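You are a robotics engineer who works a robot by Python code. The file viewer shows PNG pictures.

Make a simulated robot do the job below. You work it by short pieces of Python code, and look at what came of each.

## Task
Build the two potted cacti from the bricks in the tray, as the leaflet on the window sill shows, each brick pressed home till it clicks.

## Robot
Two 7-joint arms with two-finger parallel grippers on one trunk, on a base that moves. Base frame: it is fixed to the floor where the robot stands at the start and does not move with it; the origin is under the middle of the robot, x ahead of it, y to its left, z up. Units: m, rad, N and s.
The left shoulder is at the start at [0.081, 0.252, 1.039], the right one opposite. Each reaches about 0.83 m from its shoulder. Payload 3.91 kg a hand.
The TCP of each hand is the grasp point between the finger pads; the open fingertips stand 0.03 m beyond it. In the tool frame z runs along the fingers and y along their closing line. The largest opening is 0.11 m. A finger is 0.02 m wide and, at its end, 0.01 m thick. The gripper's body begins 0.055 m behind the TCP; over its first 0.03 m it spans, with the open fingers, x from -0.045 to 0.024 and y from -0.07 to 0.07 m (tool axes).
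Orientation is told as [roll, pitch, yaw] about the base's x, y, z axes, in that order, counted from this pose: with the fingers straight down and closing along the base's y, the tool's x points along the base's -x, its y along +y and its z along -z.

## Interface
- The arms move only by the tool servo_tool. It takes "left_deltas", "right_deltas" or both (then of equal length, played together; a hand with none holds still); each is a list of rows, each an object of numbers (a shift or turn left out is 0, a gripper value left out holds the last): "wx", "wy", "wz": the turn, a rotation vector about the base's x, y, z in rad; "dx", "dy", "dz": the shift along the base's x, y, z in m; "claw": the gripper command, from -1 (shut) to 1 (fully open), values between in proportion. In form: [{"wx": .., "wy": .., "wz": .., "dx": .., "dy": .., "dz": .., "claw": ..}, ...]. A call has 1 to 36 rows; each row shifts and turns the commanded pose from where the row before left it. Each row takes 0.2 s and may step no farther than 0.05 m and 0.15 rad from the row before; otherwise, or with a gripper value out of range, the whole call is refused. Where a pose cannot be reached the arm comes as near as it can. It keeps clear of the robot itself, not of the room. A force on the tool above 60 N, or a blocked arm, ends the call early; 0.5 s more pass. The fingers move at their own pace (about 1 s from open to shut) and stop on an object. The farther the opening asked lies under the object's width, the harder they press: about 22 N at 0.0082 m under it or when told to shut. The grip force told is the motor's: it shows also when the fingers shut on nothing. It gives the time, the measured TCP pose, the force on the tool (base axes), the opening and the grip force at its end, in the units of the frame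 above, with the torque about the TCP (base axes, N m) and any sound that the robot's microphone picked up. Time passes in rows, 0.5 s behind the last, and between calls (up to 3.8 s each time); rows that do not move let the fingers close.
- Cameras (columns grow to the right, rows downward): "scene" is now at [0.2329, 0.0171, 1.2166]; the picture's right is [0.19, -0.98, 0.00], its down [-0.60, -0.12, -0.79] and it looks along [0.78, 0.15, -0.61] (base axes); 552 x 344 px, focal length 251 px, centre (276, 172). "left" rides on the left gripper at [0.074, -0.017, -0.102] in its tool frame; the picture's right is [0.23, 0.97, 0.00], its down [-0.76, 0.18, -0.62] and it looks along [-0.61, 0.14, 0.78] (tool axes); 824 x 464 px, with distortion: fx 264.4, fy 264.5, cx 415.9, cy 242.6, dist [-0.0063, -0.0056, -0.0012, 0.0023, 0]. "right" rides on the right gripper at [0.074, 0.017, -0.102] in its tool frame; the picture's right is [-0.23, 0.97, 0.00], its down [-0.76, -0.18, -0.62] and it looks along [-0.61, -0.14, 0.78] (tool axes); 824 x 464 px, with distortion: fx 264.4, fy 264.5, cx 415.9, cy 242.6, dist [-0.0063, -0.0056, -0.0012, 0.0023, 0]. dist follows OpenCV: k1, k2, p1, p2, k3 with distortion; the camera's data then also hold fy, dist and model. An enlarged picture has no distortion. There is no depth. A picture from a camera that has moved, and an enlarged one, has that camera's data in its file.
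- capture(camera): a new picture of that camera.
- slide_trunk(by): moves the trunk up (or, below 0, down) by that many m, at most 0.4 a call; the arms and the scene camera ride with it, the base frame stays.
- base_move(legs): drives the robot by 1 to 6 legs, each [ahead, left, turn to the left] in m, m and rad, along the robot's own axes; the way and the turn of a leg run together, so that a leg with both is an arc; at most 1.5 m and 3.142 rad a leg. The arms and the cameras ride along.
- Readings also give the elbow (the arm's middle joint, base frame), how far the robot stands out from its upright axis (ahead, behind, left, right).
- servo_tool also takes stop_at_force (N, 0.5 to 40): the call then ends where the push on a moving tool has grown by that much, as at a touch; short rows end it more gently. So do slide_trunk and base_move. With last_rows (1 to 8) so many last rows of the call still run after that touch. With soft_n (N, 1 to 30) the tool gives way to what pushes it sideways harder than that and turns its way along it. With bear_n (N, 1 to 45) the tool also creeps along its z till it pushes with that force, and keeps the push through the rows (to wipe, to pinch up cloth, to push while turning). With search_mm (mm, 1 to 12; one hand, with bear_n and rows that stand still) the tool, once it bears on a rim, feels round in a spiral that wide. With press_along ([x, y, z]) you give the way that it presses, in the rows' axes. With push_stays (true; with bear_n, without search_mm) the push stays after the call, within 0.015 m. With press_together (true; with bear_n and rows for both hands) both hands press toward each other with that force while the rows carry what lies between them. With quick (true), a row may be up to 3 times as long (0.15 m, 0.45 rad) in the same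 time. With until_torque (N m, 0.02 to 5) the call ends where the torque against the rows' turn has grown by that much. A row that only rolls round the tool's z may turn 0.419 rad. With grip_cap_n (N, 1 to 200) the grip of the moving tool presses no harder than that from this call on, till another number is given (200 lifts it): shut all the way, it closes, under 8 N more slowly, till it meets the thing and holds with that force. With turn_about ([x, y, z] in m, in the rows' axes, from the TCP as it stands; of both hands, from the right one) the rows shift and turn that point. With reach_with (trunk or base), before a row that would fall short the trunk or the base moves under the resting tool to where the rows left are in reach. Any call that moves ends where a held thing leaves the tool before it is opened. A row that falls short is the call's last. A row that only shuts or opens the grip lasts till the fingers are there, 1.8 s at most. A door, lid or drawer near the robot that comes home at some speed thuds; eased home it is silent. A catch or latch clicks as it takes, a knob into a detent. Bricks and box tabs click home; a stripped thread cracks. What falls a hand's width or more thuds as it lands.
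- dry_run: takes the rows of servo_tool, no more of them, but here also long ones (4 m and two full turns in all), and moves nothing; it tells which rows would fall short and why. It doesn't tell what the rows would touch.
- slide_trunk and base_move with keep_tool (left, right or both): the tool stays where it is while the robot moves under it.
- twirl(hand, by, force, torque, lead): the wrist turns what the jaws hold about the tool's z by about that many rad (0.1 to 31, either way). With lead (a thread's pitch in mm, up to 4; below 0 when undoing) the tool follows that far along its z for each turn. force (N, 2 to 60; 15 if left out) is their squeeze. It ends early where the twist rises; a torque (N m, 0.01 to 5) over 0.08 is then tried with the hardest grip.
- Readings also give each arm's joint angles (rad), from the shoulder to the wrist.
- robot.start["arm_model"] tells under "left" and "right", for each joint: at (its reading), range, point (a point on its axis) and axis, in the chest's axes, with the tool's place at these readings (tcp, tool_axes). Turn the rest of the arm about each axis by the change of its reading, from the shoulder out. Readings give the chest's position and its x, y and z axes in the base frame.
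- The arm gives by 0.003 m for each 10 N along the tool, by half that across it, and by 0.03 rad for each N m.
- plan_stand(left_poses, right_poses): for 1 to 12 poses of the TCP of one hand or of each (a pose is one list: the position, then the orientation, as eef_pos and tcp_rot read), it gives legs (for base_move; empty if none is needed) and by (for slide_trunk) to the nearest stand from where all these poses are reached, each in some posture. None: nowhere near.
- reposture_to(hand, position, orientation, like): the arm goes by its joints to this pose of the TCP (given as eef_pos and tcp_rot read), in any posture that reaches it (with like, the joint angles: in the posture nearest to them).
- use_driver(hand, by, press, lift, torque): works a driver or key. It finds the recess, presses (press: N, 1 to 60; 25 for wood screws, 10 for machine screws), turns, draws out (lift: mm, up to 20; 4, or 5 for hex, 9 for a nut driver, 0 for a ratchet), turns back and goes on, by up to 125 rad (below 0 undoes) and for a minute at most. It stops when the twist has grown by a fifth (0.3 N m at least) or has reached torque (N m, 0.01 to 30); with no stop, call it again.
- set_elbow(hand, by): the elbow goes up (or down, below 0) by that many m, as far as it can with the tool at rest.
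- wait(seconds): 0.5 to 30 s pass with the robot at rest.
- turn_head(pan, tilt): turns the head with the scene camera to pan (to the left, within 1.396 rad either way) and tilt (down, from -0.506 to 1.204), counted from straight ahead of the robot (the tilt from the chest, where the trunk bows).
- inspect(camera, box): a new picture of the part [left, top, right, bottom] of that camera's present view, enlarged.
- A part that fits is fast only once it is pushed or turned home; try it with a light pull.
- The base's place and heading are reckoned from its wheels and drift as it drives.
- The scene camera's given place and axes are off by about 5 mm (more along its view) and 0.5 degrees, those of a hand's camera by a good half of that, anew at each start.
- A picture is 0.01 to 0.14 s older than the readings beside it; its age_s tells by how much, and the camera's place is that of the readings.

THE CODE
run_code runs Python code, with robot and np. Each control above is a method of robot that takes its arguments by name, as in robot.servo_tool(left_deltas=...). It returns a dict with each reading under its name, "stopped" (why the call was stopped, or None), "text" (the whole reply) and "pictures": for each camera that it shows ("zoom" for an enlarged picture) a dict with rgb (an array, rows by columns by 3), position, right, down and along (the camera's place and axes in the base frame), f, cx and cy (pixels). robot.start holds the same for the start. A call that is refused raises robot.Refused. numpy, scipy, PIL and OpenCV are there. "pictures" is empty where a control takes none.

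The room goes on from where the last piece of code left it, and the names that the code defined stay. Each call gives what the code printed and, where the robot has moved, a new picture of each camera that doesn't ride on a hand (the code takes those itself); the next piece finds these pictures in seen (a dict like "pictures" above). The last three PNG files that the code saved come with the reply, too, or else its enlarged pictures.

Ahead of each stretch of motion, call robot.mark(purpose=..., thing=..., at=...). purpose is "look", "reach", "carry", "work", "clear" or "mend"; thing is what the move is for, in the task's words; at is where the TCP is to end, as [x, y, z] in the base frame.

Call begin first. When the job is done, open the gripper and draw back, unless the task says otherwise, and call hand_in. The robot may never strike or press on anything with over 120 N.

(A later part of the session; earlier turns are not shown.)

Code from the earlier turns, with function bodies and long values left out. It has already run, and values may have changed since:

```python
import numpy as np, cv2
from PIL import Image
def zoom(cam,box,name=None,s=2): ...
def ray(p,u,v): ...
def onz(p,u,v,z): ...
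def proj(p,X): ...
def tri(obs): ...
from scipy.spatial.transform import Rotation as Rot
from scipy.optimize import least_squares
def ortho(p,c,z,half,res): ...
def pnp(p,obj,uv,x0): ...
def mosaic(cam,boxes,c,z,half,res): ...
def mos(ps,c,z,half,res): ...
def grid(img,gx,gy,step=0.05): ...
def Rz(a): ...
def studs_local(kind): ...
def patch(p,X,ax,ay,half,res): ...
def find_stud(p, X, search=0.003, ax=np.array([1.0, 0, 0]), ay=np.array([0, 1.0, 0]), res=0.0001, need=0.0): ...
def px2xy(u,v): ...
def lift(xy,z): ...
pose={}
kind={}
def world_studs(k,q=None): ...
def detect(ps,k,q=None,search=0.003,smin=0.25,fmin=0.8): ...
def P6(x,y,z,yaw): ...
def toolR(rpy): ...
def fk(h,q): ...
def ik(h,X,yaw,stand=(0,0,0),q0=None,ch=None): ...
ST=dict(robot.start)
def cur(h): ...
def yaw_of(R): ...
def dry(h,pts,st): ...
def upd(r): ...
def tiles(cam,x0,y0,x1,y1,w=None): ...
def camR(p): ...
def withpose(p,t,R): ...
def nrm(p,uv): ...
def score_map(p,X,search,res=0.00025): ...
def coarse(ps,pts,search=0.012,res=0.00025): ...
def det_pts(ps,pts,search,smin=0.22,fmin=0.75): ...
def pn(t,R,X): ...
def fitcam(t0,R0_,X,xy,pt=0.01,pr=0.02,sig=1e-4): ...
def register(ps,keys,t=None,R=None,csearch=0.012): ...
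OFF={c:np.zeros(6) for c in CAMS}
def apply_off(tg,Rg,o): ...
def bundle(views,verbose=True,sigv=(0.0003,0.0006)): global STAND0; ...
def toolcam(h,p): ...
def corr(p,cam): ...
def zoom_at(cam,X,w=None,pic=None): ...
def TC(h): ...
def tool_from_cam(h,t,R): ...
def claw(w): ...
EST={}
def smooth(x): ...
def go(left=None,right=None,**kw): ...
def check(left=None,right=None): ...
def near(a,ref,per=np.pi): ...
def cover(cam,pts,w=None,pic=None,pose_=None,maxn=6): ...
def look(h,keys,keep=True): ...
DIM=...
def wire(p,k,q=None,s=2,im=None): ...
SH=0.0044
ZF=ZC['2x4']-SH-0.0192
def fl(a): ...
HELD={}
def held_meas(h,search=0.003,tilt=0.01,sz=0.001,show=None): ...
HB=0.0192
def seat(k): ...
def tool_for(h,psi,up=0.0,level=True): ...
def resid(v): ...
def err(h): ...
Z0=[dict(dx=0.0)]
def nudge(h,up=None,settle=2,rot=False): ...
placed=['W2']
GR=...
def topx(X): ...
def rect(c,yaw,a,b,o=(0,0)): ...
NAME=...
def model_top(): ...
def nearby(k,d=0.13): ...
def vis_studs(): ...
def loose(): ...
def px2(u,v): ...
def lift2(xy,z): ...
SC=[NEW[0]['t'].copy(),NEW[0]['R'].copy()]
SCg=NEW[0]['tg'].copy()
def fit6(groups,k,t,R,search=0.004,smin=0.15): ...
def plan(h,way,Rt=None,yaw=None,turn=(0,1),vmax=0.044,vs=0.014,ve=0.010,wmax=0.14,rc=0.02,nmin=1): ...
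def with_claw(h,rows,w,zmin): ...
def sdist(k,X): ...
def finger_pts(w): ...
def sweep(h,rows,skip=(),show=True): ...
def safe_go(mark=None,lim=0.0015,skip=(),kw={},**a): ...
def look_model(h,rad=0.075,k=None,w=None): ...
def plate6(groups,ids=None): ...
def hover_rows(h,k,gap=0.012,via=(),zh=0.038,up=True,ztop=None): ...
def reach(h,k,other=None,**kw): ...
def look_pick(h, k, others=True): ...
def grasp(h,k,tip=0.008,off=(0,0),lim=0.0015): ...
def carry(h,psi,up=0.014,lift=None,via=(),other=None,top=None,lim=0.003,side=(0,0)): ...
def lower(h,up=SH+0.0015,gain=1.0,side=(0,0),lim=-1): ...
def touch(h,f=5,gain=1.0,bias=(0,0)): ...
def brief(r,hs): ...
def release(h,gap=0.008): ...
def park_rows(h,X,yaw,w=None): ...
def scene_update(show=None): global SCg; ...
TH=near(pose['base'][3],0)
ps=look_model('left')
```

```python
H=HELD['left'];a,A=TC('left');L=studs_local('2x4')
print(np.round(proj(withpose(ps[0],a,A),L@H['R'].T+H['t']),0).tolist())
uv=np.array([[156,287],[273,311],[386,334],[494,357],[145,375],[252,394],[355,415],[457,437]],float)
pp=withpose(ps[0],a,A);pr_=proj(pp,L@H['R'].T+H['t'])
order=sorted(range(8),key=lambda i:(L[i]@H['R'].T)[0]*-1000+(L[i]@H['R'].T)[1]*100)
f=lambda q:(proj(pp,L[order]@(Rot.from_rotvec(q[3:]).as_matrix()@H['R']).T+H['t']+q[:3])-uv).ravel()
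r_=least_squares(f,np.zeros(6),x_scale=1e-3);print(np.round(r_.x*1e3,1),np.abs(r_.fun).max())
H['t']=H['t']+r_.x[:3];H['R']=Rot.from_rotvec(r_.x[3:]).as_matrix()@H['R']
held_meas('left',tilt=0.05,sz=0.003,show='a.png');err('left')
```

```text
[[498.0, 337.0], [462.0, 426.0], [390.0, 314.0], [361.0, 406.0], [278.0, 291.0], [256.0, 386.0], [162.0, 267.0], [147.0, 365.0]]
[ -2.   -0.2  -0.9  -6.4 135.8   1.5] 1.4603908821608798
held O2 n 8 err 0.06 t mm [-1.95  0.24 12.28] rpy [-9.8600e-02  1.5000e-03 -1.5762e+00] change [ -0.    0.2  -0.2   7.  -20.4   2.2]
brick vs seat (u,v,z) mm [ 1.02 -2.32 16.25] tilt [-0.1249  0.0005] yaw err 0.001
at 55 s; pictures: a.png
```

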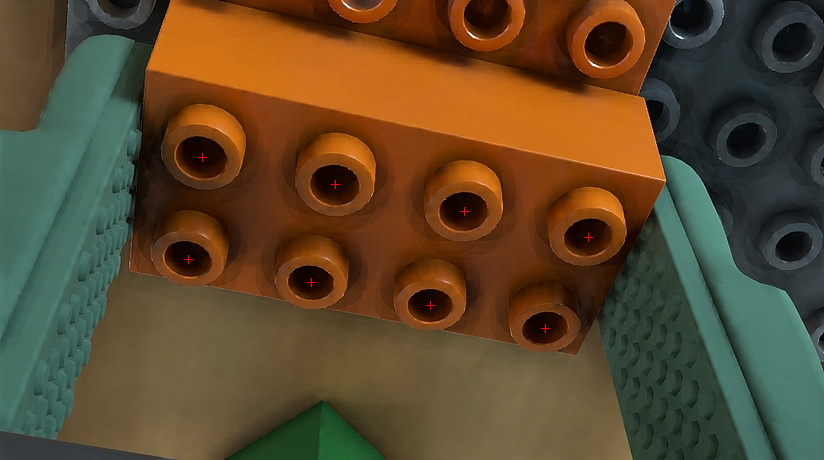

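```python
h='left';p,Rt=tool_for(h,yaw_of(EST[h][1]),0.0195);p=p+Rz(pose['base'][3])@[0,-0.0035,0]
rows=[dict(dz=0.0045),dict(dz=0.0045)]+plan(h,[p],Rt=Rt,wmax=0.06)+Z0
print(robot.dry_run(left_deltas=rows)['text'])
robot.mark(purpose='mend',thing='orange 2x4 brick',at=fl(p))
go(left=rows)
ps=look_model('left');held_meas('left',tilt=0.05,sz=0.003);e,dy=err('left')
Image.fromarray(ps[0]['rgb']).save('a.png')
```

```text
every row is in reach
t=56.6 | stopped=None | left pos [0.7739, 0.0418, 0.8291] rot [-0.006, -0.104, 1.748] F [-0.3, 1.0, 0.1] T [-0.03, -0.01, 0.0] w 0.0627 g 22.5
n 29 {'base': (21, 0.12), 'O4': (8, 0.08)} tool [0.7742 0.0418 0.8292] minus expected mm [0.27 0.02 0.12] [-2.7  2.7  2.9] minus reading [0.27 0.02 0.12]
held O2 n 8 err 0.1 t mm [-2.44  0.24 12.04] rpy [-1.2060e-01 -1.0000e-04 -1.5787e+00] change [-0.5 -0.  -0.2  1.5 22.   2.5]
brick vs seat (u,v,z) mm [ 0.16 -4.93 21.08] tilt [-0.0188 -0.0022] yaw err -0.0024
at 57 s; pictures: scene, a.png
```

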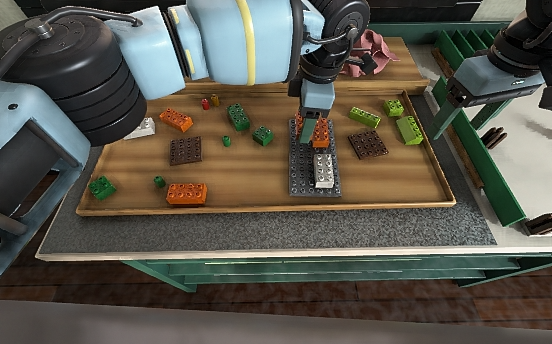

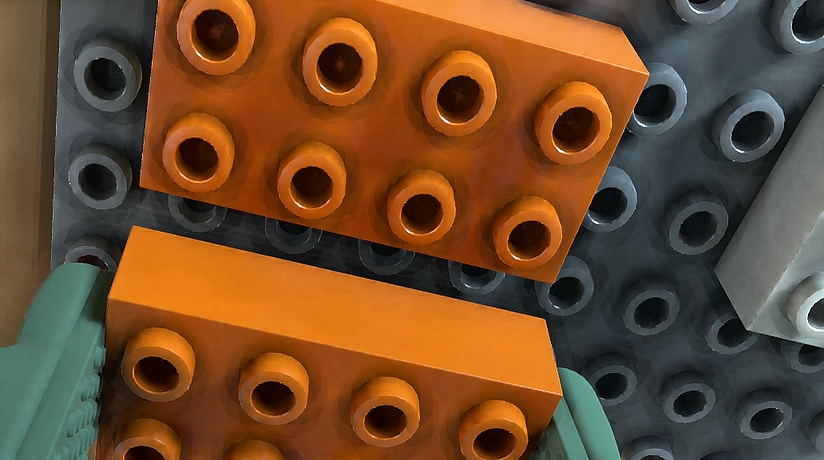

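```python
def lower_beside(h,up=SH+0.002,side=(0,0),zmid=0.012):
    p,Rt=tool_for(h,yaw_of(EST[h][1]),up);p0=EST[h][0];pe=p+Rz(pose['base'][3])@[side[0],side[1],0]
    way=[np.r_[p0[:2],p[2]-up+zmid],pe] if p0[2]>p[2]-up+zmid+0.002 else [pe]
    return go(**{h:plan(h,way,Rt=Rt,turn=(0,0.6),vmax=0.005,rc=0.002)+Z0})
robot.mark(purpose='carry',thing='orange 2x4 brick',at=fl(tool_for('left',yaw_of(EST['left'][1]))[0]))
lower_beside('left',side=(0,-0.0003))
ps=look_model('left');held_meas('left',tilt=0.05,sz=0.003);e,dy=err('left')
Image.fromarray(ps[0]['rgb']).save('a.png')
```

```text
t=57.6 | stopped=None | left pos [0.7757, 0.0369, 0.8152] rot [-0.004, -0.126, 1.749] F [-0.4, 0.1, -0.2] T [0.0, 0.0, 0.01] w 0.0627 g 22.8
n 28 {'base': (20, 0.15), 'O4': (8, 0.07)} tool [0.7749 0.0371 0.8149] minus expected mm [-0.25  0.06  0.46] [ 2.2 -1.3 -2. ] minus reading [-0.75  0.24 -0.27]
held O2 n 8 err 0.13 t mm [-2.42  0.26 12.05] rpy [-1.1850e-01 -3.0000e-04 -1.5791e+00] change [ 0.   0.   0.   0.2 -2.1  0.4]
brick vs seat (u,v,z) mm [ 0.23 -0.4   6.85] tilt [ 0.004  -0.0018] yaw err -0.0024
at 58 s; pictures: scene, a.png
```

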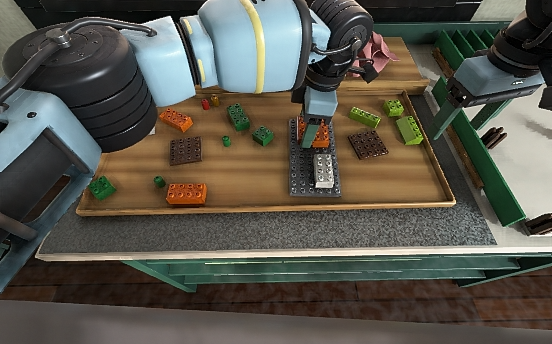

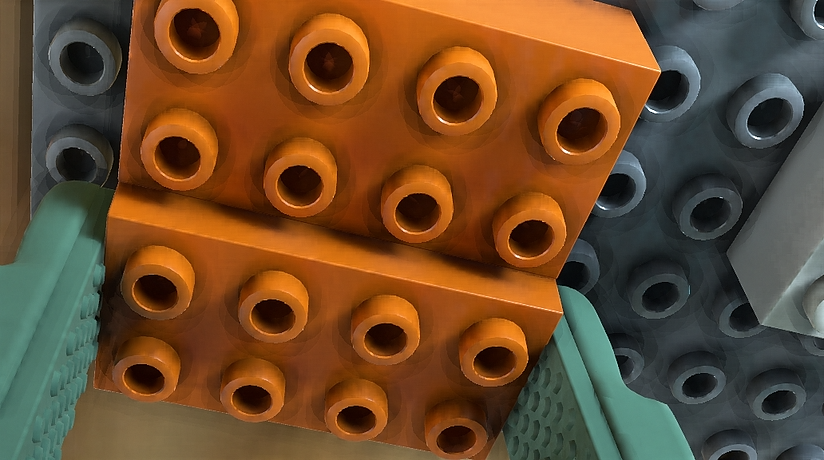

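```python
def state(h,**kw):
    ps=look_model(h);held_meas(h,**{**dict(tilt=0.03,sz=0.002),**kw});e,dy=err(h);Image.fromarray(ps[0]['rgb']).save('a.png');return e
def press(h,f=24):
    n=int(np.ceil((f/2000+0.006)/0.003))
    r=go(**{h:[dict(dz=-0.003)]*n},stop_at_force=f);return 'click' in r['text']
def seat_it(h,f=24,gain=1.0,zin=0.0038):
    touch(h,gain=gain);e=state(h)
    if e[2]<zin or np.abs(e[:2]).max()<0.0005:
        ok=press(h,f);e=state(h);print('CLICK' if ok else 'NO CLICK');return ok
    print('NOT ENTERED');return False
ok=seat_it('left')
```

```text
brick vs seat (u,v,z) mm [ 0.23 -0.4   6.85] tilt [ 0.004  -0.0018] yaw err -0.0024
t=59.1 | stopped=stopped in row 5 (left hand): the force on the tool changed by as much as was asked; the commanded pose now li | left pos [0.7759, 0.0375, 0.8108] rot [-0.007, -0.124, 1.748] F [-0.2, -0.7, 0.1] T [0.04, -0.09, 0.01] w 0.0627 g 22.0
n 25 {'base': (17, 0.12), 'O4': (8, 0.08)} tool [0.7749 0.0374 0.8106] minus expected mm [-1.02 -0.09 -0.15] [-3.6  2.6  2.5] minus reading [-1.02 -0.09 -0.15]
held O2 n 8 err 0.14 t mm [-2.43  0.28 12.07] rpy [-1.1840e-01 -6.0000e-04 -1.5792e+00] change [-0.   0.   0.   0.3 -0.2  0.1]
brick vs seat (u,v,z) mm [ 0.25 -0.68  2.55] tilt [ 0.0026 -0.0033] yaw err -0.0036
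t=60.8 | stopped=stopped in row 6 (left hand): the force on the tool changed by as much as was asked; the commanded pose now li | left pos [0.7758, 0.0368, 0.8099] rot [-0.003, -0.123, 1.749] F [1.2, 0.5, 3.3] T [-0.01, 0.14, -0.07] w 0.0627 g 21.8
n 25 {'base': (17, 0.11), 'O4': (8, 0.08)} tool [0.775  0.0374 0.8102] minus expected mm [-0.83  0.64  0.34] [-2.6  1.4  0.8] minus reading [-0.83  0.64  0.34]
held O2 n 8 err 0.15 t mm [-2.44  0.27 12.07] rpy [-1.1830e-01 -4.0000e-04 -1.5795e+00] change [-0.  -0.   0.  -0.2 -0.   0.3]
brick vs seat (u,v,z) mm [ 0.18 -0.7   2.13] tilt [ 0.0024 -0.0005] yaw err -0.0041
NO CLICK
at 61 s; pictures: scene, a.png
```

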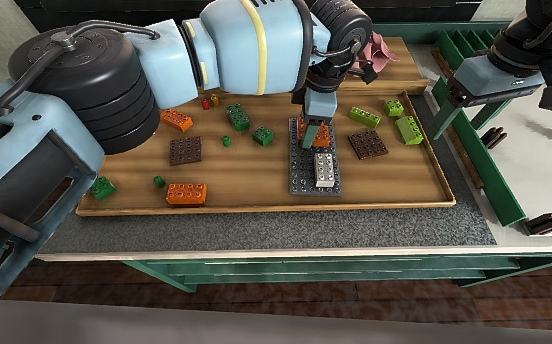

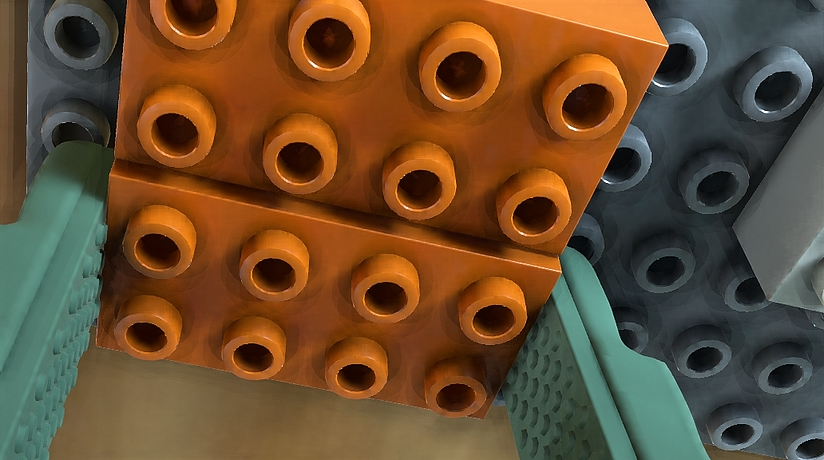

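```python
s=seat('O2');p,R=EST['left']
for sgn in(-1,1): print([np.round(((p+R@[x,sgn*0.032,0.03])-pose['base'][:3])@Rz(pose['base'][3])*1e3,1).tolist() for x in(-.01,.01)])
z1=zoom_at('scene',s[:3]+[-0.03,0,-0.015],w=46);z2=zoom_at('right',s[:3]+[0,0,-0.015],w=137)
z3=zoom_at('left',p+R@[0.008,-0.036,0.03],w=100);z4=zoom_at('left',p+R@[0.008,0.036,0.03],w=100)
Image.fromarray(z1['rgb']).resize((1104,688),Image.LANCZOS).save('a.png');Image.fromarray(z2['rgb']).resize((1648,920),Image.LANCZOS).save('b.png');Image.fromarray(np.hstack([z3['rgb'],z4['rgb']])).save('c.png')
```

```text
[[-80.1, -26.5, 4.5], [-80.2, -6.7, 2.1]]
[[-16.1, -26.2, 4.4], [-16.2, -6.4, 2.0]]
at 61 s; pictures: a.png, b.png, c.png
```

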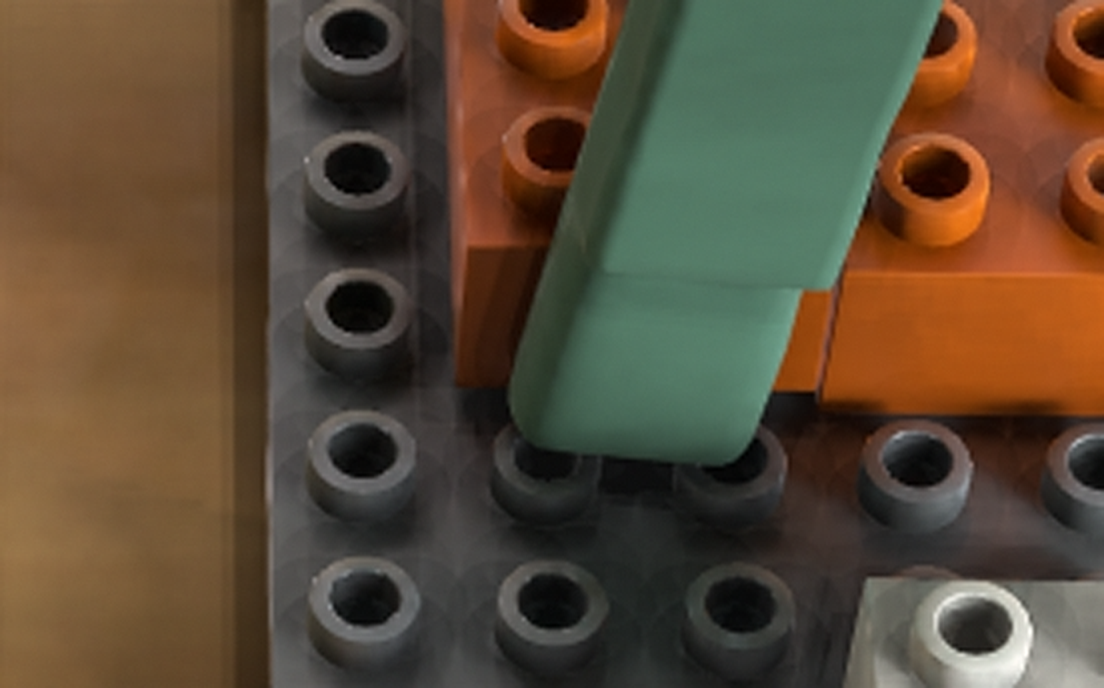

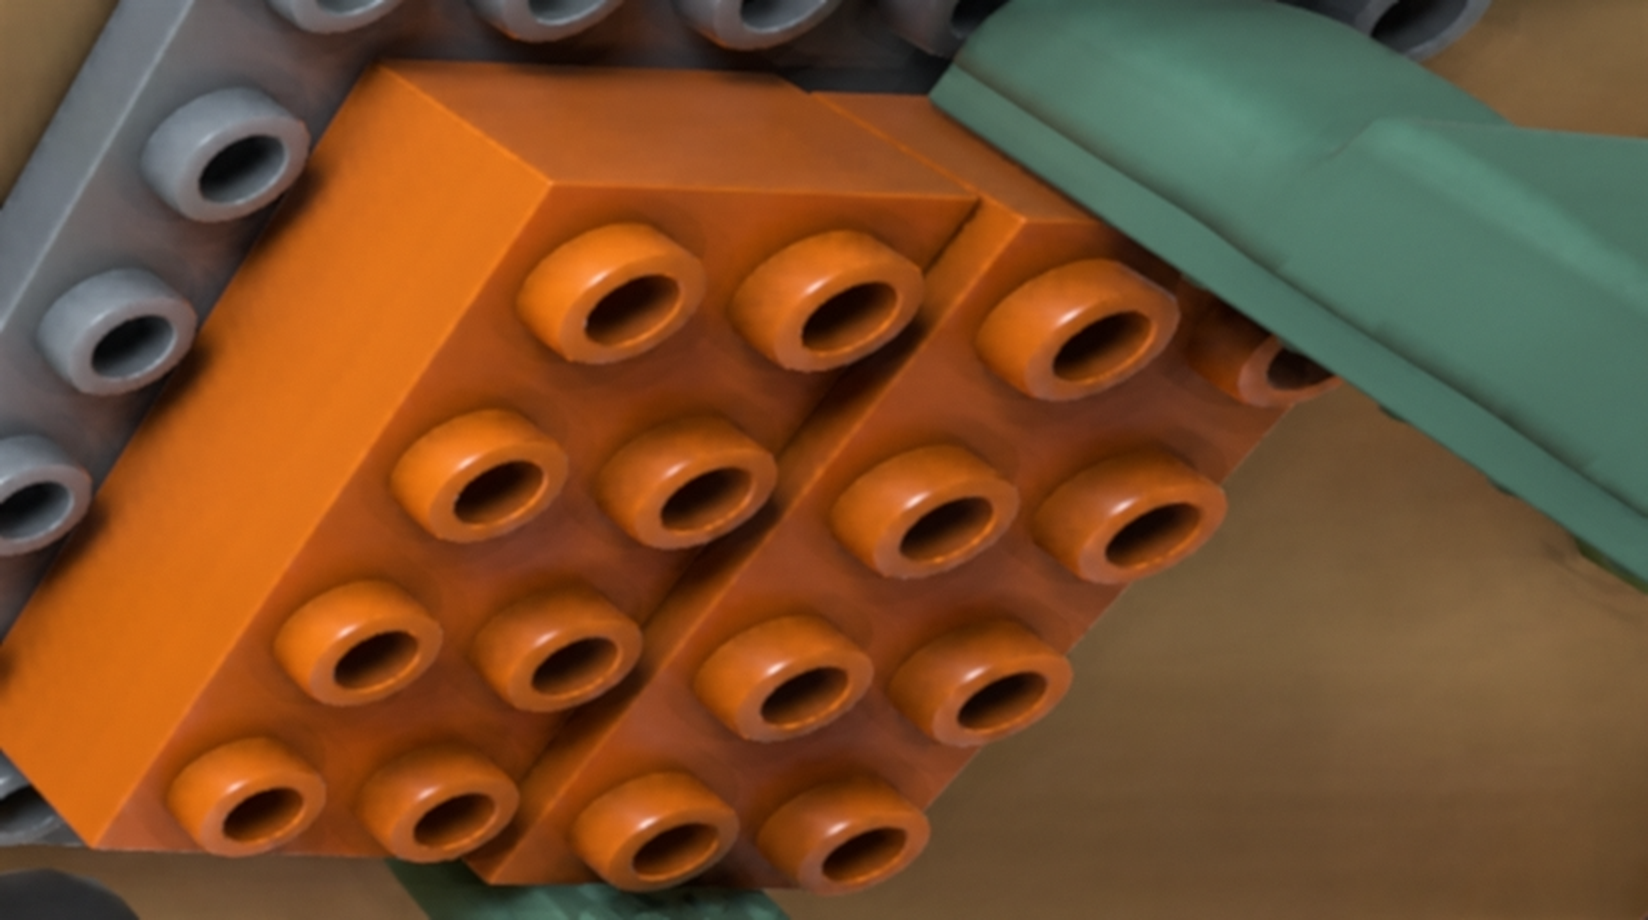

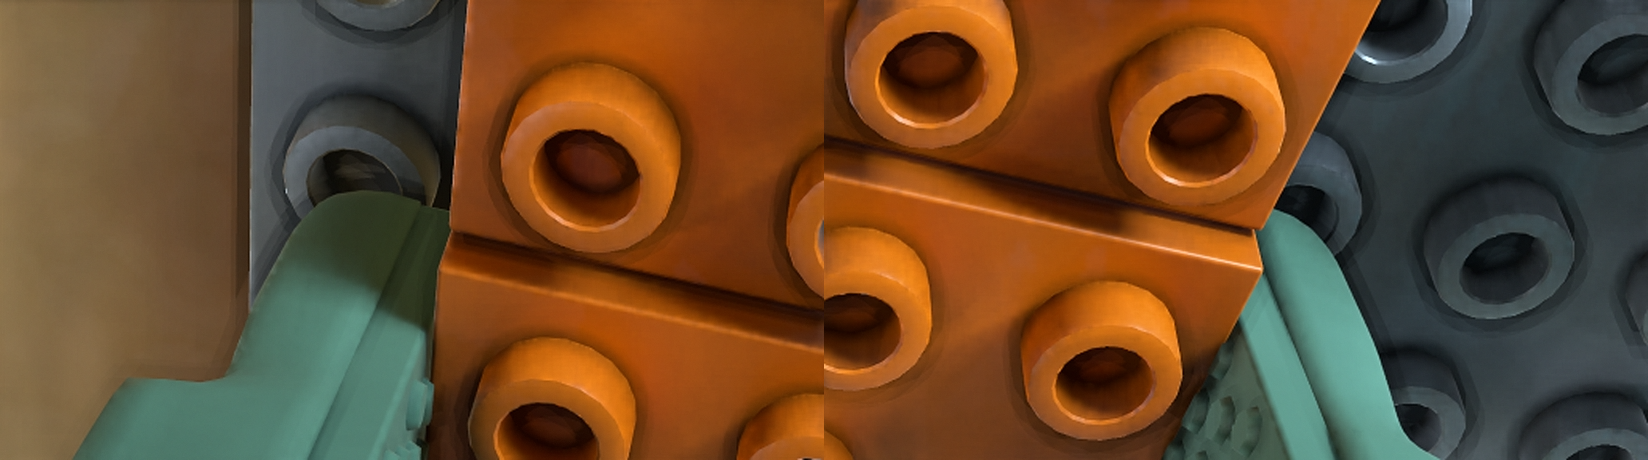

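```python
h='left';robot.mark(purpose='mend',thing='orange 2x4 brick',at=fl(np.r_[s[:2],s[2]-SH-HB+0.002+0.0385]))
go(left=[dict(dz=0.001),dict(claw=claw(0.070))])
HELD.pop(h);pose['O2']=s+[0,0,0.002,0]
tgt=np.r_[s[:2],s[2]-SH-HB+0.002+0.039]
rows=plan(h,[tgt],yaw=near(s[3]+np.pi/2,1.75),wmax=0.05)+Z0
sweep(h,rows)
go(left=rows+[dict(claw=-1.0)])
p,R=EST[h];HELD[h]=dict(k='O2',t=R.T@(pose['O2'][:3]-p)*[1,0,1],R=R.T@Rz(s[3]))
state(h)
robot.mark(purpose='work',thing='orange 2x4 brick',at=fl(tgt-[0,0,0.002]))
ok=press(h,24);state(h);print(ok)
```

```text
t=61.6 | stopped=None | left pos [0.7756, 0.037, 0.811] rot [-0.003, -0.123, 1.749] F [0.4, 0.3, 0.5] T [0.0, -0.01, 0.01] w 0.0698 g 0.0
left 4 rows; clearance mm [('O2', np.float64(2.8), 0), ('base', np.float64(3.3), 0), ('O4', np.float64(5.9), 0), ('W2', np.float64(19.9), 0)]
t=63.5 | stopped=None | left pos [0.7751, 0.0391, 0.8134] rot [-0.009, -0.007, 1.747] F [0.3, -0.1, -0.2] T [0.03, -0.02, 0.01] w 0.0629 g 21.7
n 24 {'base': (16, 0.13), 'O4': (8, 0.07)} tool [0.7744 0.0398 0.8133] minus expected mm [ 0.09 -0.79 -0.53] [ 7.2 -5.6  9.6] minus reading [-0.69  0.66 -0.12]
held O2 n 8 err 0.16 t mm [-1.2   0.17 14.6 ] rpy [ 0.0041 -0.0078  1.5609] change [-1.2  0.2 -0.8 -7.8  4.1  9.9]
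brick vs seat (u,v,z) mm [ 0.14 -0.5   2.28] tilt [-0.0021 -0.001 ] yaw err -0.0004
t=65.4 | stopped=stopped in row 7 (left hand): the force on the tool changed by as much as was asked; the commanded pose now li | left pos [0.7764, 0.0383, 0.8105] rot [-0.005, -0.005, 1.748] F [1.4, 0.6, 4.0] T [-0.03, 0.13, -0.03] w 0.0629 g 21.6 | heard: click
n 26 {'base': (18, 0.14), 'O4': (8, 0.06)} tool [0.7745 0.0398 0.8105] minus expected mm [-1.88  1.48 -0.02] [-1.   0.6  4.7] minus reading [-1.88  1.48 -0.02]
held O2 n 8 err 0.21 t mm [-1.16  0.22 14.47] rpy [-8.0000e-04 -5.1000e-03  1.5622e+00] change [ 0.   0.  -0.1  2.8 -4.9 -1.3]
brick vs seat (u,v,z) mm [ 0.11 -0.42 -0.4 ] tilt [-0.005  -0.0009] yaw err -0.0007
True
at 65 s; pictures: scene, a.png
```

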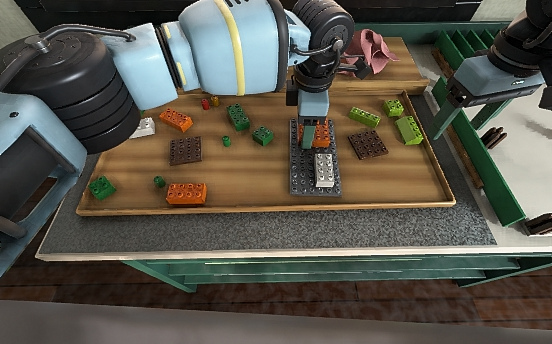

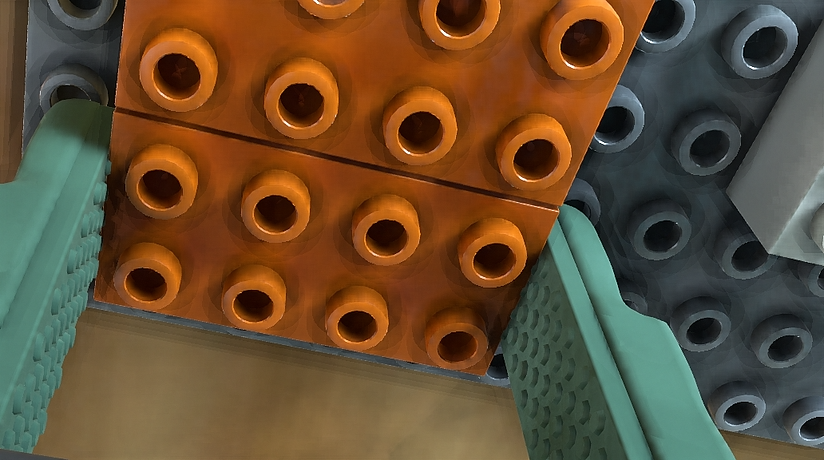

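```python
def release(h,gap=0.007):
    k=HELD[h]['k'];F=ST[h+'_contact_force'][2];d=max(0,F-1.0)/2150;p,R=EST[h]
    robot.mark(purpose='clear',thing=NAME[k],at=fl(p))
    rows=([dict(dz=d)] if d>0.0005 else [])+[dict(claw=claw(ST[h+'_width']+0.001+gap))]
    r=upd(robot.servo_tool(**{h+'_deltas':rows}));brief(r,[h]);HELD.pop(h)
    if k not in placed: placed.append(k)
    pose[k]=seat(k);return r
def handpic(h,name='b.png'): Image.fromarray(robot.capture(camera=h)['pictures'][h]['rgb']).save(name)
release('left')
reach('left','W1')
scene_update()
ps=look_pick('left','W1');handpic('left')
```

```text
t=66.0 | stopped=None | left pos [0.7743, 0.0384, 0.8106] rot [-0.005, -0.005, 1.748] F [0.1, 0.0, 0.3] T [-0.03, 0.05, 0.02] w 0.0706 g 0.1
left 15 rows; clearance mm [('O2', np.float64(3.0), 0), ('O4', np.float64(5.9), 0), ('base', np.float64(7.2), 0), ('O3', np.float64(14.9), 13)]
t=69.3 | stopped=None | left pos [0.7212, 0.4014, 0.8341] rot [0.003, -0.004, 0.469] F [0.5, -0.3, -0.1] T [-0.01, -0.01, -0.01] w 0.0757 g 0.0
scene on loose 92 med 0.06 vs given [ 0.6  1.1 -0.5] ; plate moved mm/mrad [ -1.51  -2.25   0.   -10.38] n 66 med 0.075 {'W2': 0.05, 'O4': 0.04, 'O2': 0.14}
n 18 8 med 0.05 piece moved [ 0.  -0.   0.  -1.4] res 0.08 tool minus expected [ 2.29  0.68 -0.85] minus reading [ 2.35 -1.32 -0.4 ]
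at 69 s; pictures: scene, b.png
```

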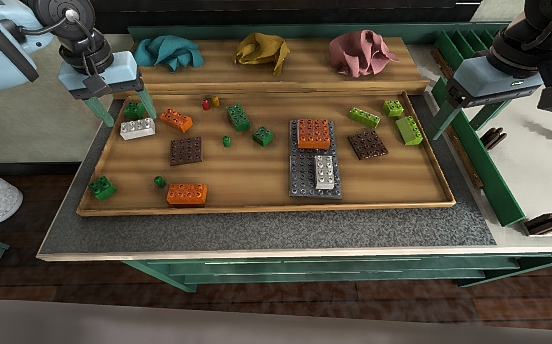

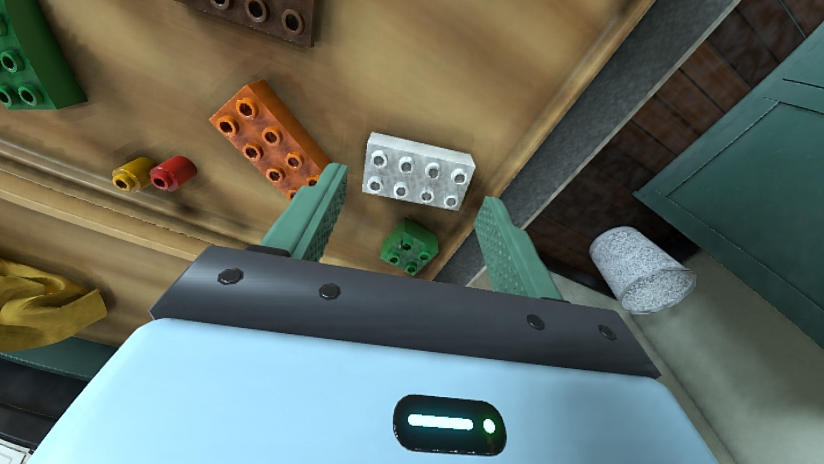

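```python
def footprint(h,k,ps,z=None,w=None,off=(0,0),name='a.png'):
    z=ZF+0.0095 if z is None else z;psi=GR[k][0];w=w or ST[h+'_width']
    m,gx_,gy_=mos(ps[::-1],pose[k][:2],z,0.075,0.0002)
    tp=lambda X:np.stack([(gy_[0]-X[:,1])/0.0002,(gx_[0]-X[:,0])/0.0002],1).round().astype(np.int32)
    for s_ in(-1,1): cv2.polylines(m,[tp(rect(pose[k],psi,0.02,0.01,(-off[0],off[1]+s_*(w/2+0.005))))],True,(0,255,255),1)
    Image.fromarray(m).save(name)
ex=[withpose(zoom('left',[280,60,620,250]),ps[0]['position'],camR(ps[0]))]
footprint('left','W1',ex)
S3=[withpose(p,*SC) for p in cover('scene',world_studs('W1'),w=100,maxn=1)];footprint('left','W1',S3,name='b.png')
```

```text
at 69 s; pictures: a.png, b.png
```

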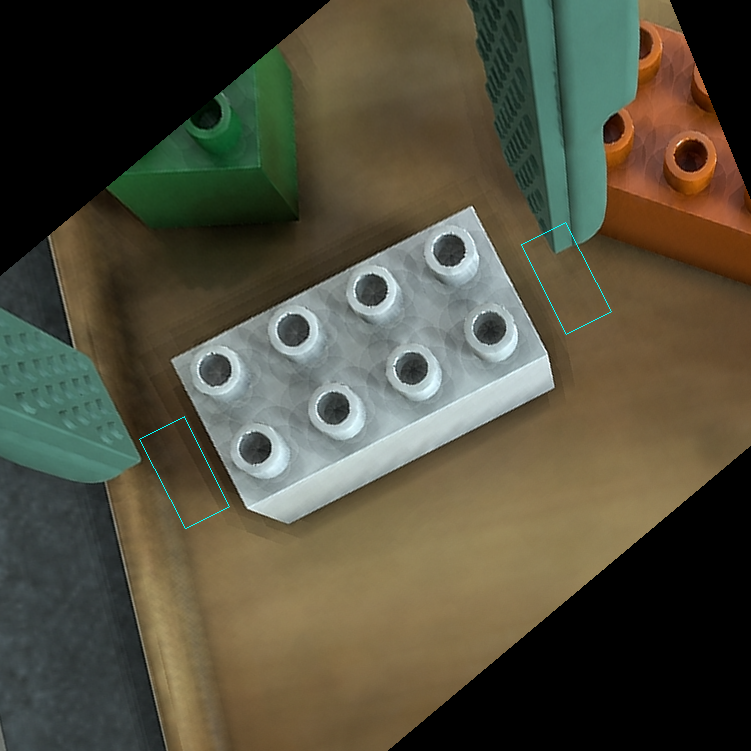

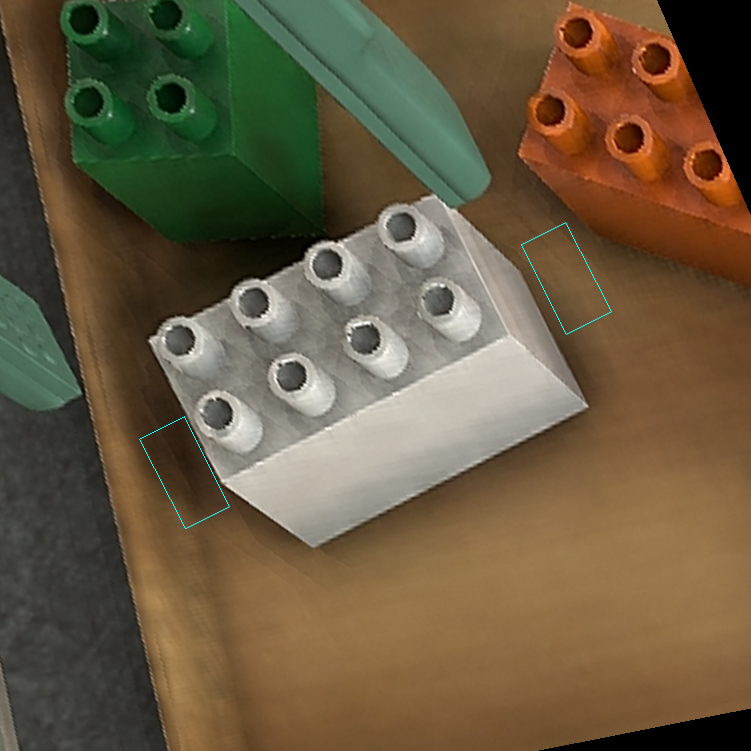

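```python
grasp('left','W1',tip=0.0095)
held_meas('left')
TH=near(pose['base'][3],0)
carry('left',TH+np.pi/2,up=0.012,side=(0,-0.006))
e=state('left');handpic('left')
```

```text
left 4 rows; clearance mm [('O3', np.float64(4.0), 0), ('W1', np.float64(5.8), 0), ('Gb', np.float64(41.9), 0), ('B1', np.float64(44.3), 1)]
t=71.0 | stopped=None | left pos [0.7181, 0.3987, 0.8079] rot [-0.003, 0.003, 0.469] F [0.3, -0.4, 0.0] T [0.01, 0.01, 0.02] w 0.0626 g 21.8
held W1 n 8 err 0.15 t mm [-1.52  0.06 16.89] rpy [ 0.0106  0.0019 -1.57  ] change [ -1.5   0.1   0.9  -1.9 -10.6  -0.8]
left 15 rows; clearance mm [('W2', np.float64(6.0), 13), ('base', np.float64(7.6), 13), ('O3', np.float64(8.8), 0), ('Gb', np.float64(22.2), 0)]
t=74.2 | stopped=None | left pos [0.6772, 0.0232, 0.8264] rot [-0.001, 0.013, 1.732] F [0.1, 0.2, -0.3] T [0.04, 0.01, 0.02] w 0.0626 g 22.5
n 30 {'base': (20, 0.16), 'W2': (8, 0.05), 'O2': (2, 0.22)} tool [0.678  0.0231 0.8265] minus expected mm [ 0.41 -3.67  1.15] [-7.6 -0.4 -4. ] minus reading [ 0.81 -0.06  0.07]
held W1 n 8 err 0.18 t mm [-1.57  0.26 17.03] rpy [ 0.0117  0.002  -1.5711] change [-0.1  0.2  0.1 -0.1 -1.   1.1]
brick vs seat (u,v,z) mm [ 0.41 -2.24 13.  ] tilt [-0.0065  0.0009] yaw err -0.0052
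at 74 s; pictures: scene, a.png, b.png
```

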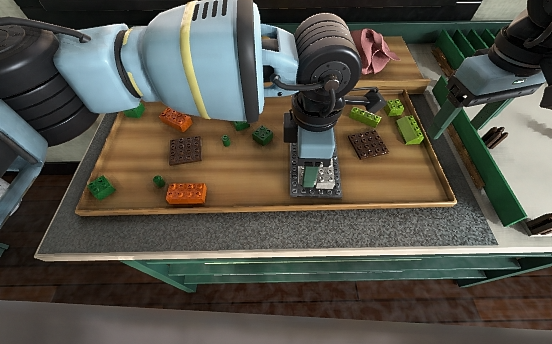

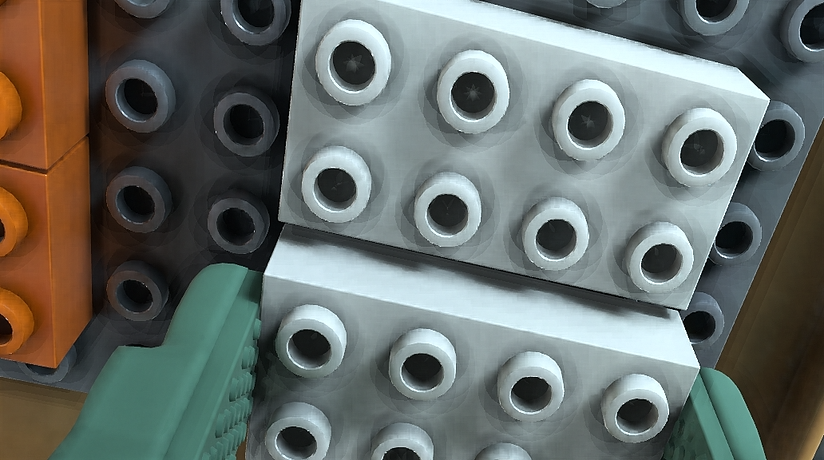

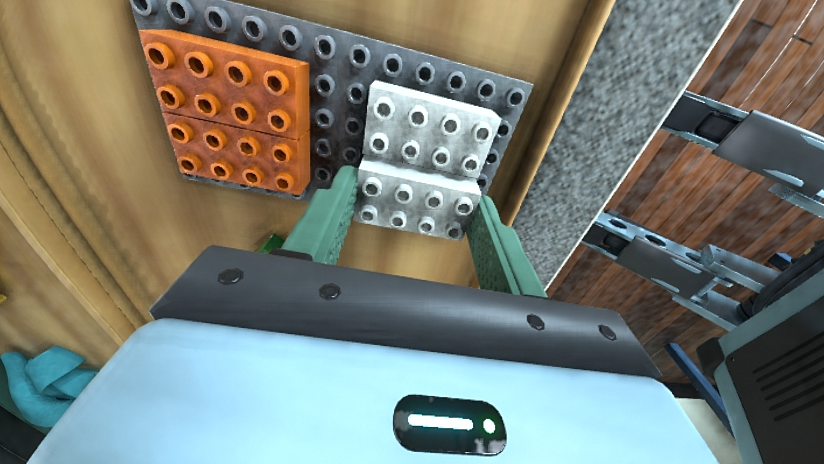

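```python
lower_beside('left',side=(0,-0.0003),zmid=0.02)
e=state('left')
ok=seat_it('left') if np.abs(e[:2]).max()<0.002 else None
```

```text
t=75.2 | stopped=None | left pos [0.6787, 0.0225, 0.8217] rot [-0.002, 0.005, 1.738] F [-0.4, 0.3, 0.0] T [-0.01, -0.01, 0.0] w 0.0626 g 21.5
n 30 {'base': (20, 0.16), 'W2': (8, 0.05), 'O2': (2, 0.21)} tool [0.6793 0.0223 0.821 ] minus expected mm [0.54 1.09 1.18] [5.3 2.9 3.1] minus reading [ 0.57 -0.23 -0.67]
held W1 n 8 err 0.22 t mm [-1.55  0.25 16.98] rpy [ 0.012   0.0026 -1.5709] change [ 0.  -0.  -0.  -0.5 -0.4 -0.2]
brick vs seat (u,v,z) mm [-0.67 -1.36  7.63] tilt [0.0061 0.0025] yaw err 0.0034
brick vs seat (u,v,z) mm [-0.67 -1.36  7.63] tilt [0.0061 0.0025] yaw err 0.0034
t=76.8 | stopped=stopped in row 6 (left hand): the force on the tool changed by as much as was asked; the commanded pose now li | left pos [0.6765, 0.0222, 0.8172] rot [-0.007, 0.007, 1.738] F [-0.2, -1.1, 0.6] T [-0.01, 0.03, 0.0] w 0.0626 g 22.0
n 31 {'base': (21, 0.18), 'W2': (8, 0.04), 'O2': (2, 0.18)} tool [0.6775 0.0217 0.8174] minus expected mm [ 0.99 -0.51  0.19] [-0.1  3.1 -0.5] minus reading [ 0.99 -0.51  0.19]
held W1 n 8 err 0.21 t mm [-1.56  0.26 17.  ] rpy [ 0.0121  0.0022 -1.5711] change [-0.   0.   0.   0.4 -0.1  0.2]
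brick vs seat (u,v,z) mm [ 1.12 -1.07  3.96] tilt [ 0.0056 -0.0017] yaw err 0.0028
NOT ENTERED
at 77 s; pictures: scene, a.png
```

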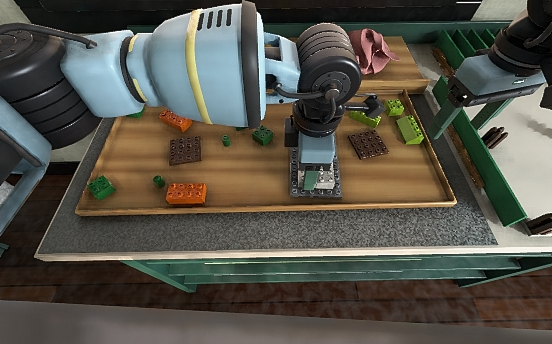

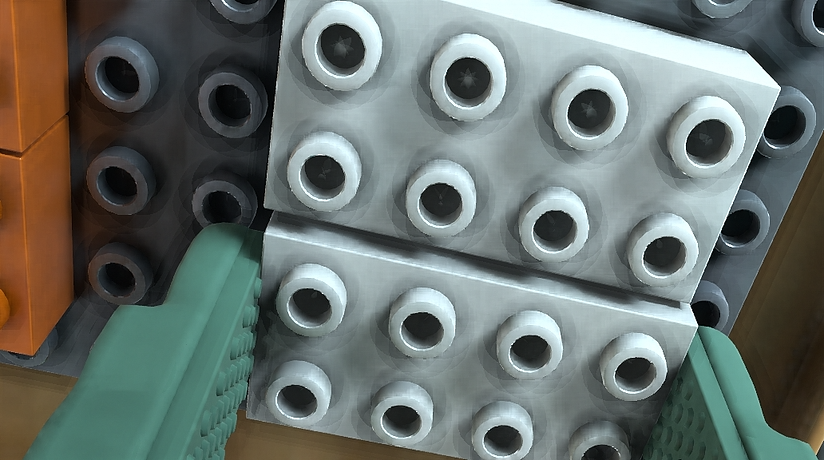

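```python
def touch(h,f=5,gain=1.0,bias=(0,0),up=0.0):
    k=HELD[h]['k'];e,dy=err(h);d=-Rz(pose['base'][3])@np.array([e[0]-bias[0],e[1]-bias[1],0])*gain
    n=int(np.ceil((e[2]+0.002)/0.002))
    rows=[dict(dx=float(d[0]),dy=float(d[1]),dz=up,wz=float(-dy*0.7 if abs(dy)>0.008 else 0))]+[dict(dz=-0.002)]*n
    robot.mark(purpose='work',thing=NAME[k],at=fl(tool_for(h,yaw_of(EST[h][1]))[0]))
    return go(**{h:rows},stop_at_force=f)
touch('left',bias=(0,-0.0002),up=0.0003);e=state('left')
```

```text
brick vs seat (u,v,z) mm [ 1.12 -1.07  3.96] tilt [ 0.0056 -0.0017] yaw err 0.0028
t=78.0 | stopped=stopped in row 3 (left hand): the force on the tool changed by as much as was asked; the commanded pose now li | left pos [0.679, 0.0218, 0.817] rot [-0.007, 0.007, 1.738] F [-0.5, -0.4, 0.0] T [-0.03, -0.04, 0.03] w 0.0626 g 21.5
n 26 {'base': (16, 0.11), 'W2': (8, 0.05), 'O2': (2, 0.22)} tool [0.6784 0.0213 0.8164] minus expected mm [-0.59 -0.51 -0.6 ] [-5.2 -3.5 -6.1] minus reading [-0.59 -0.51 -0.6 ]
held W1 n 8 err 0.22 t mm [-1.55  0.25 16.99] rpy [ 0.0123  0.0029 -1.5708] change [ 0.  -0.  -0.  -0.7 -0.2 -0.3]
brick vs seat (u,v,z) mm [ 0.17 -0.42  2.98] tilt [-0.0004 -0.0067] yaw err -0.0026
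at 78 s; pictures: scene, a.png
```

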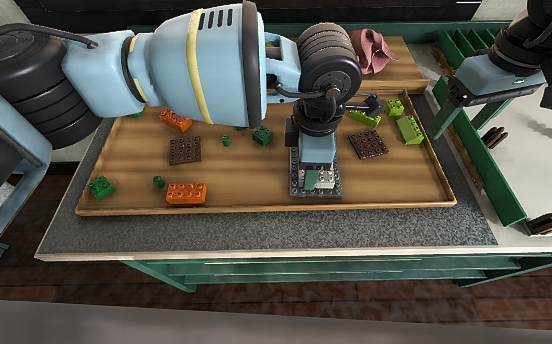

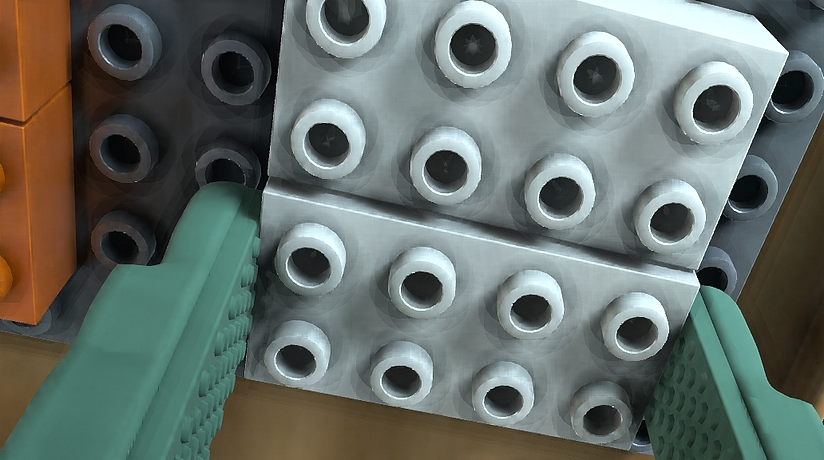

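```python
ok=press('left',24);state('left');print(ok)
if ok:
    release('left');reach('left','O3');scene_update();ps=look_pick('left','O3');handpic('left')
```

```text
t=79.9 | stopped=stopped in row 7 (left hand): the force on the tool changed by as much as was asked; the commanded pose now li | left pos [0.6765, 0.0219, 0.8132] rot [-0.013, 0.01, 1.738] F [-0.3, 0.8, 1.2] T [-0.01, -0.01, -0.03] w 0.0626 g 22.1 | heard: click
n 27 {'base': (17, 0.13), 'W2': (8, 0.05), 'O2': (2, 0.26)} tool [0.6784 0.0212 0.8125] minus expected mm [ 1.9  -0.71 -0.72] [-4.8 -0.4 -5.4] minus reading [ 1.9  -0.71 -0.72]
held W1 n 8 err 0.21 t mm [-1.45  0.17 16.48] rpy [ 0.023   0.0106 -1.5716] change [  0.1  -0.1  -0.5  -7.7 -10.8   0.8]
brick vs seat (u,v,z) mm [ 0.06 -0.19 -0.42] tilt [ 0.0082 -0.002 ] yaw err -0.0026
True
t=80.4 | stopped=None | left pos [0.677, 0.0217, 0.8131] rot [-0.003, 0.002, 1.738] F [-1.1, 0.2, -0.4] T [-0.02, -0.01, -0.02] w 0.0704 g 0.0
left 19 rows; clearance mm [('W1', np.float64(2.9), 0), ('W2', np.float64(5.5), 0), ('base', np.float64(8.8), 0), ('O3', np.float64(14.9), 17)]
t=84.4 | stopped=None | left pos [0.7586, 0.3284, 0.8352] rot [0.009, -0.013, -0.325] F [0.4, -0.1, -0.3] T [0.02, 0.0, -0.01] w 0.0754 g 0.1
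scene on loose 83 med 0.06 vs given [ 0.7  0.7 -0.5] ; plate moved mm/mrad [-0.43  1.22  0.    4.75] n 64 med 0.061 {'W2': 0.05, 'O4': 0.04, 'O2': 0.17, 'W1': 0.04}
n 25 8 med 0.04 piece moved [-0.   0.   0.  -0.9] res 0.08 tool minus expected [-1.76 -0.02  0.91] minus reading [ 1.2  -0.88  0.26]
at 84 s; pictures: scene, a.png, b.png
```

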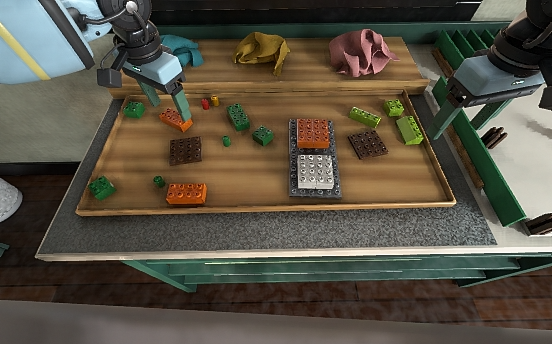

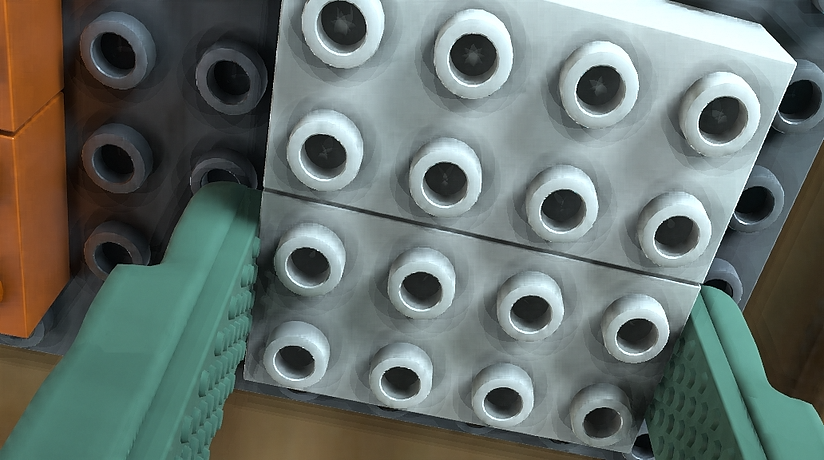

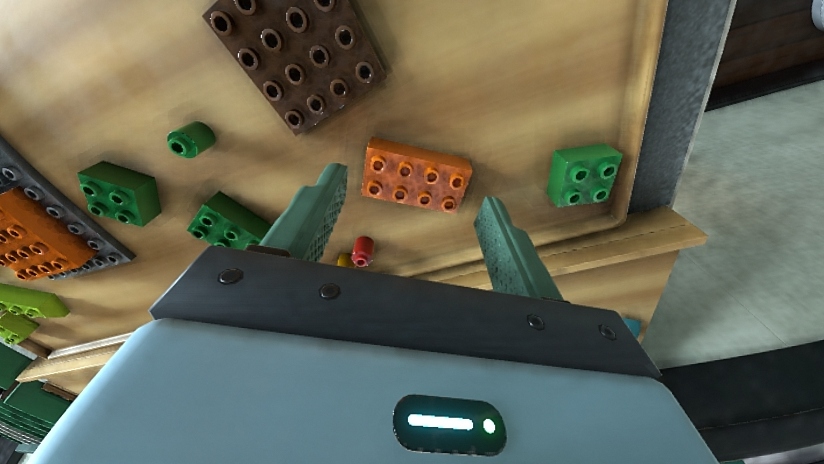

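```python
def lower2(h,up=SH+0.002,side=(0,0),rmin=0.009):
    H=HELD[h];p,Rt=tool_for(h,yaw_of(EST[h][1]),up);p0,Rs=EST[h]
    w=Rot.from_matrix(Rt@Rs.T).as_rotvec()
    if kind[H['k']]=='1x1': w=w*0
    w=np.r_[w[:2]*(np.linalg.norm(w[:2])>rmin*1.3),w[2]*(abs(w[2])>0.006)];Rt=Rot.from_rotvec(w).as_matrix()@Rs
    a,b,c=DIM[kind[H['k']]];bot=H['t']+H['R']@[0,0,-SH-c/2]
    p=seat(H['k'])[:3]+[0,0,up-SH-c/2]-Rt@bot+Rz(pose['base'][3])@[side[0],side[1],0]
    d=p-p0;rows=[dict(dx=float(d[0]*f),dy=float(d[1]*f),dz=float(d[2]*g),wx=float(w[0]*f),wy=float(w[1]*f),wz=float(w[2]*f)) for f,g in((0.6,0.2),(0.4,0.35),(0,0.45))]
    return go(**{h:rows+Z0})
def seat_it(h,f=24,zin=0.0035,tries=2,bias=(0,0)):
    for i in range(tries):
        touch(h,bias=bias,up=0.0003 if i else -0.0003);e=state(h)
        if e[2]<zin:
            ok=press(h,f);e=state(h);print('CLICK' if ok else 'NO CLICK');return ok
        if np.abs(e[:2]-bias).max()<0.0004: break
    print('NOT ENTERED');return False
grasp('left','O3',tip=0.007)
held_meas('left')
TH=near(pose['base'][3],0)
carry('left',TH,up=0.013)
e=state('left');handpic('left')
```

```text
left 5 rows; clearance mm [('O3', np.float64(5.7), 1), ('B1', np.float64(16.1), 2), ('Gb', np.float64(40.1), 2), ('Rr', np.float64(54.3), 1)]
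t=86.3 | stopped=None | left pos [0.7625, 0.3297, 0.8036] rot [0.002, 0.0, -0.327] F [0.2, -0.5, -0.2] T [0.01, -0.02, 0.01] w 0.063 g 22.1
held O3 n 8 err 0.04 t mm [ 0.27  0.19 12.74] rpy [ 0.014   0.005  -1.5677] change [  0.3   0.2  -0.8  -5.  -14.   -3.1]
left 12 rows; clearance mm [('O2', np.float64(8.6), 10), ('O4', np.float64(8.6), 10), ('B1', np.float64(20.2), 0), ('Gc', np.float64(27.2), 7)]
t=88.9 | stopped=None | left pos [0.7623, 0.0201, 0.8413] rot [-0.002, 0.018, 0.16] F [0.2, 0.6, 0.2] T [0.03, -0.02, 0.0] w 0.063 g 21.3
n 30 {'base': (20, 0.17), 'W2': (3, 0.17), 'O4': (2, 0.11), 'O2': (2, 0.22), 'W1': (3, 0.09)} tool [0.7609 0.0199 0.8403] minus expected mm [ 0.98 -0.88 -1.01] [-1.7  6.5 -6.4] minus reading [-1.44 -0.2  -0.96]
held O3 n 8 err 0.1 t mm [ 0.32  0.17 12.74] rpy [ 1.5900e-02  4.0000e-04 -1.5711e+00] change [ 0.  -0.  -0.   4.5 -1.9  3.5]
brick vs seat (u,v,z) mm [-0.68  1.05 12.  ] tilt [-0.0047 -0.0052] yaw err -0.0097
at 89 s; pictures: scene, a.png, b.png
```

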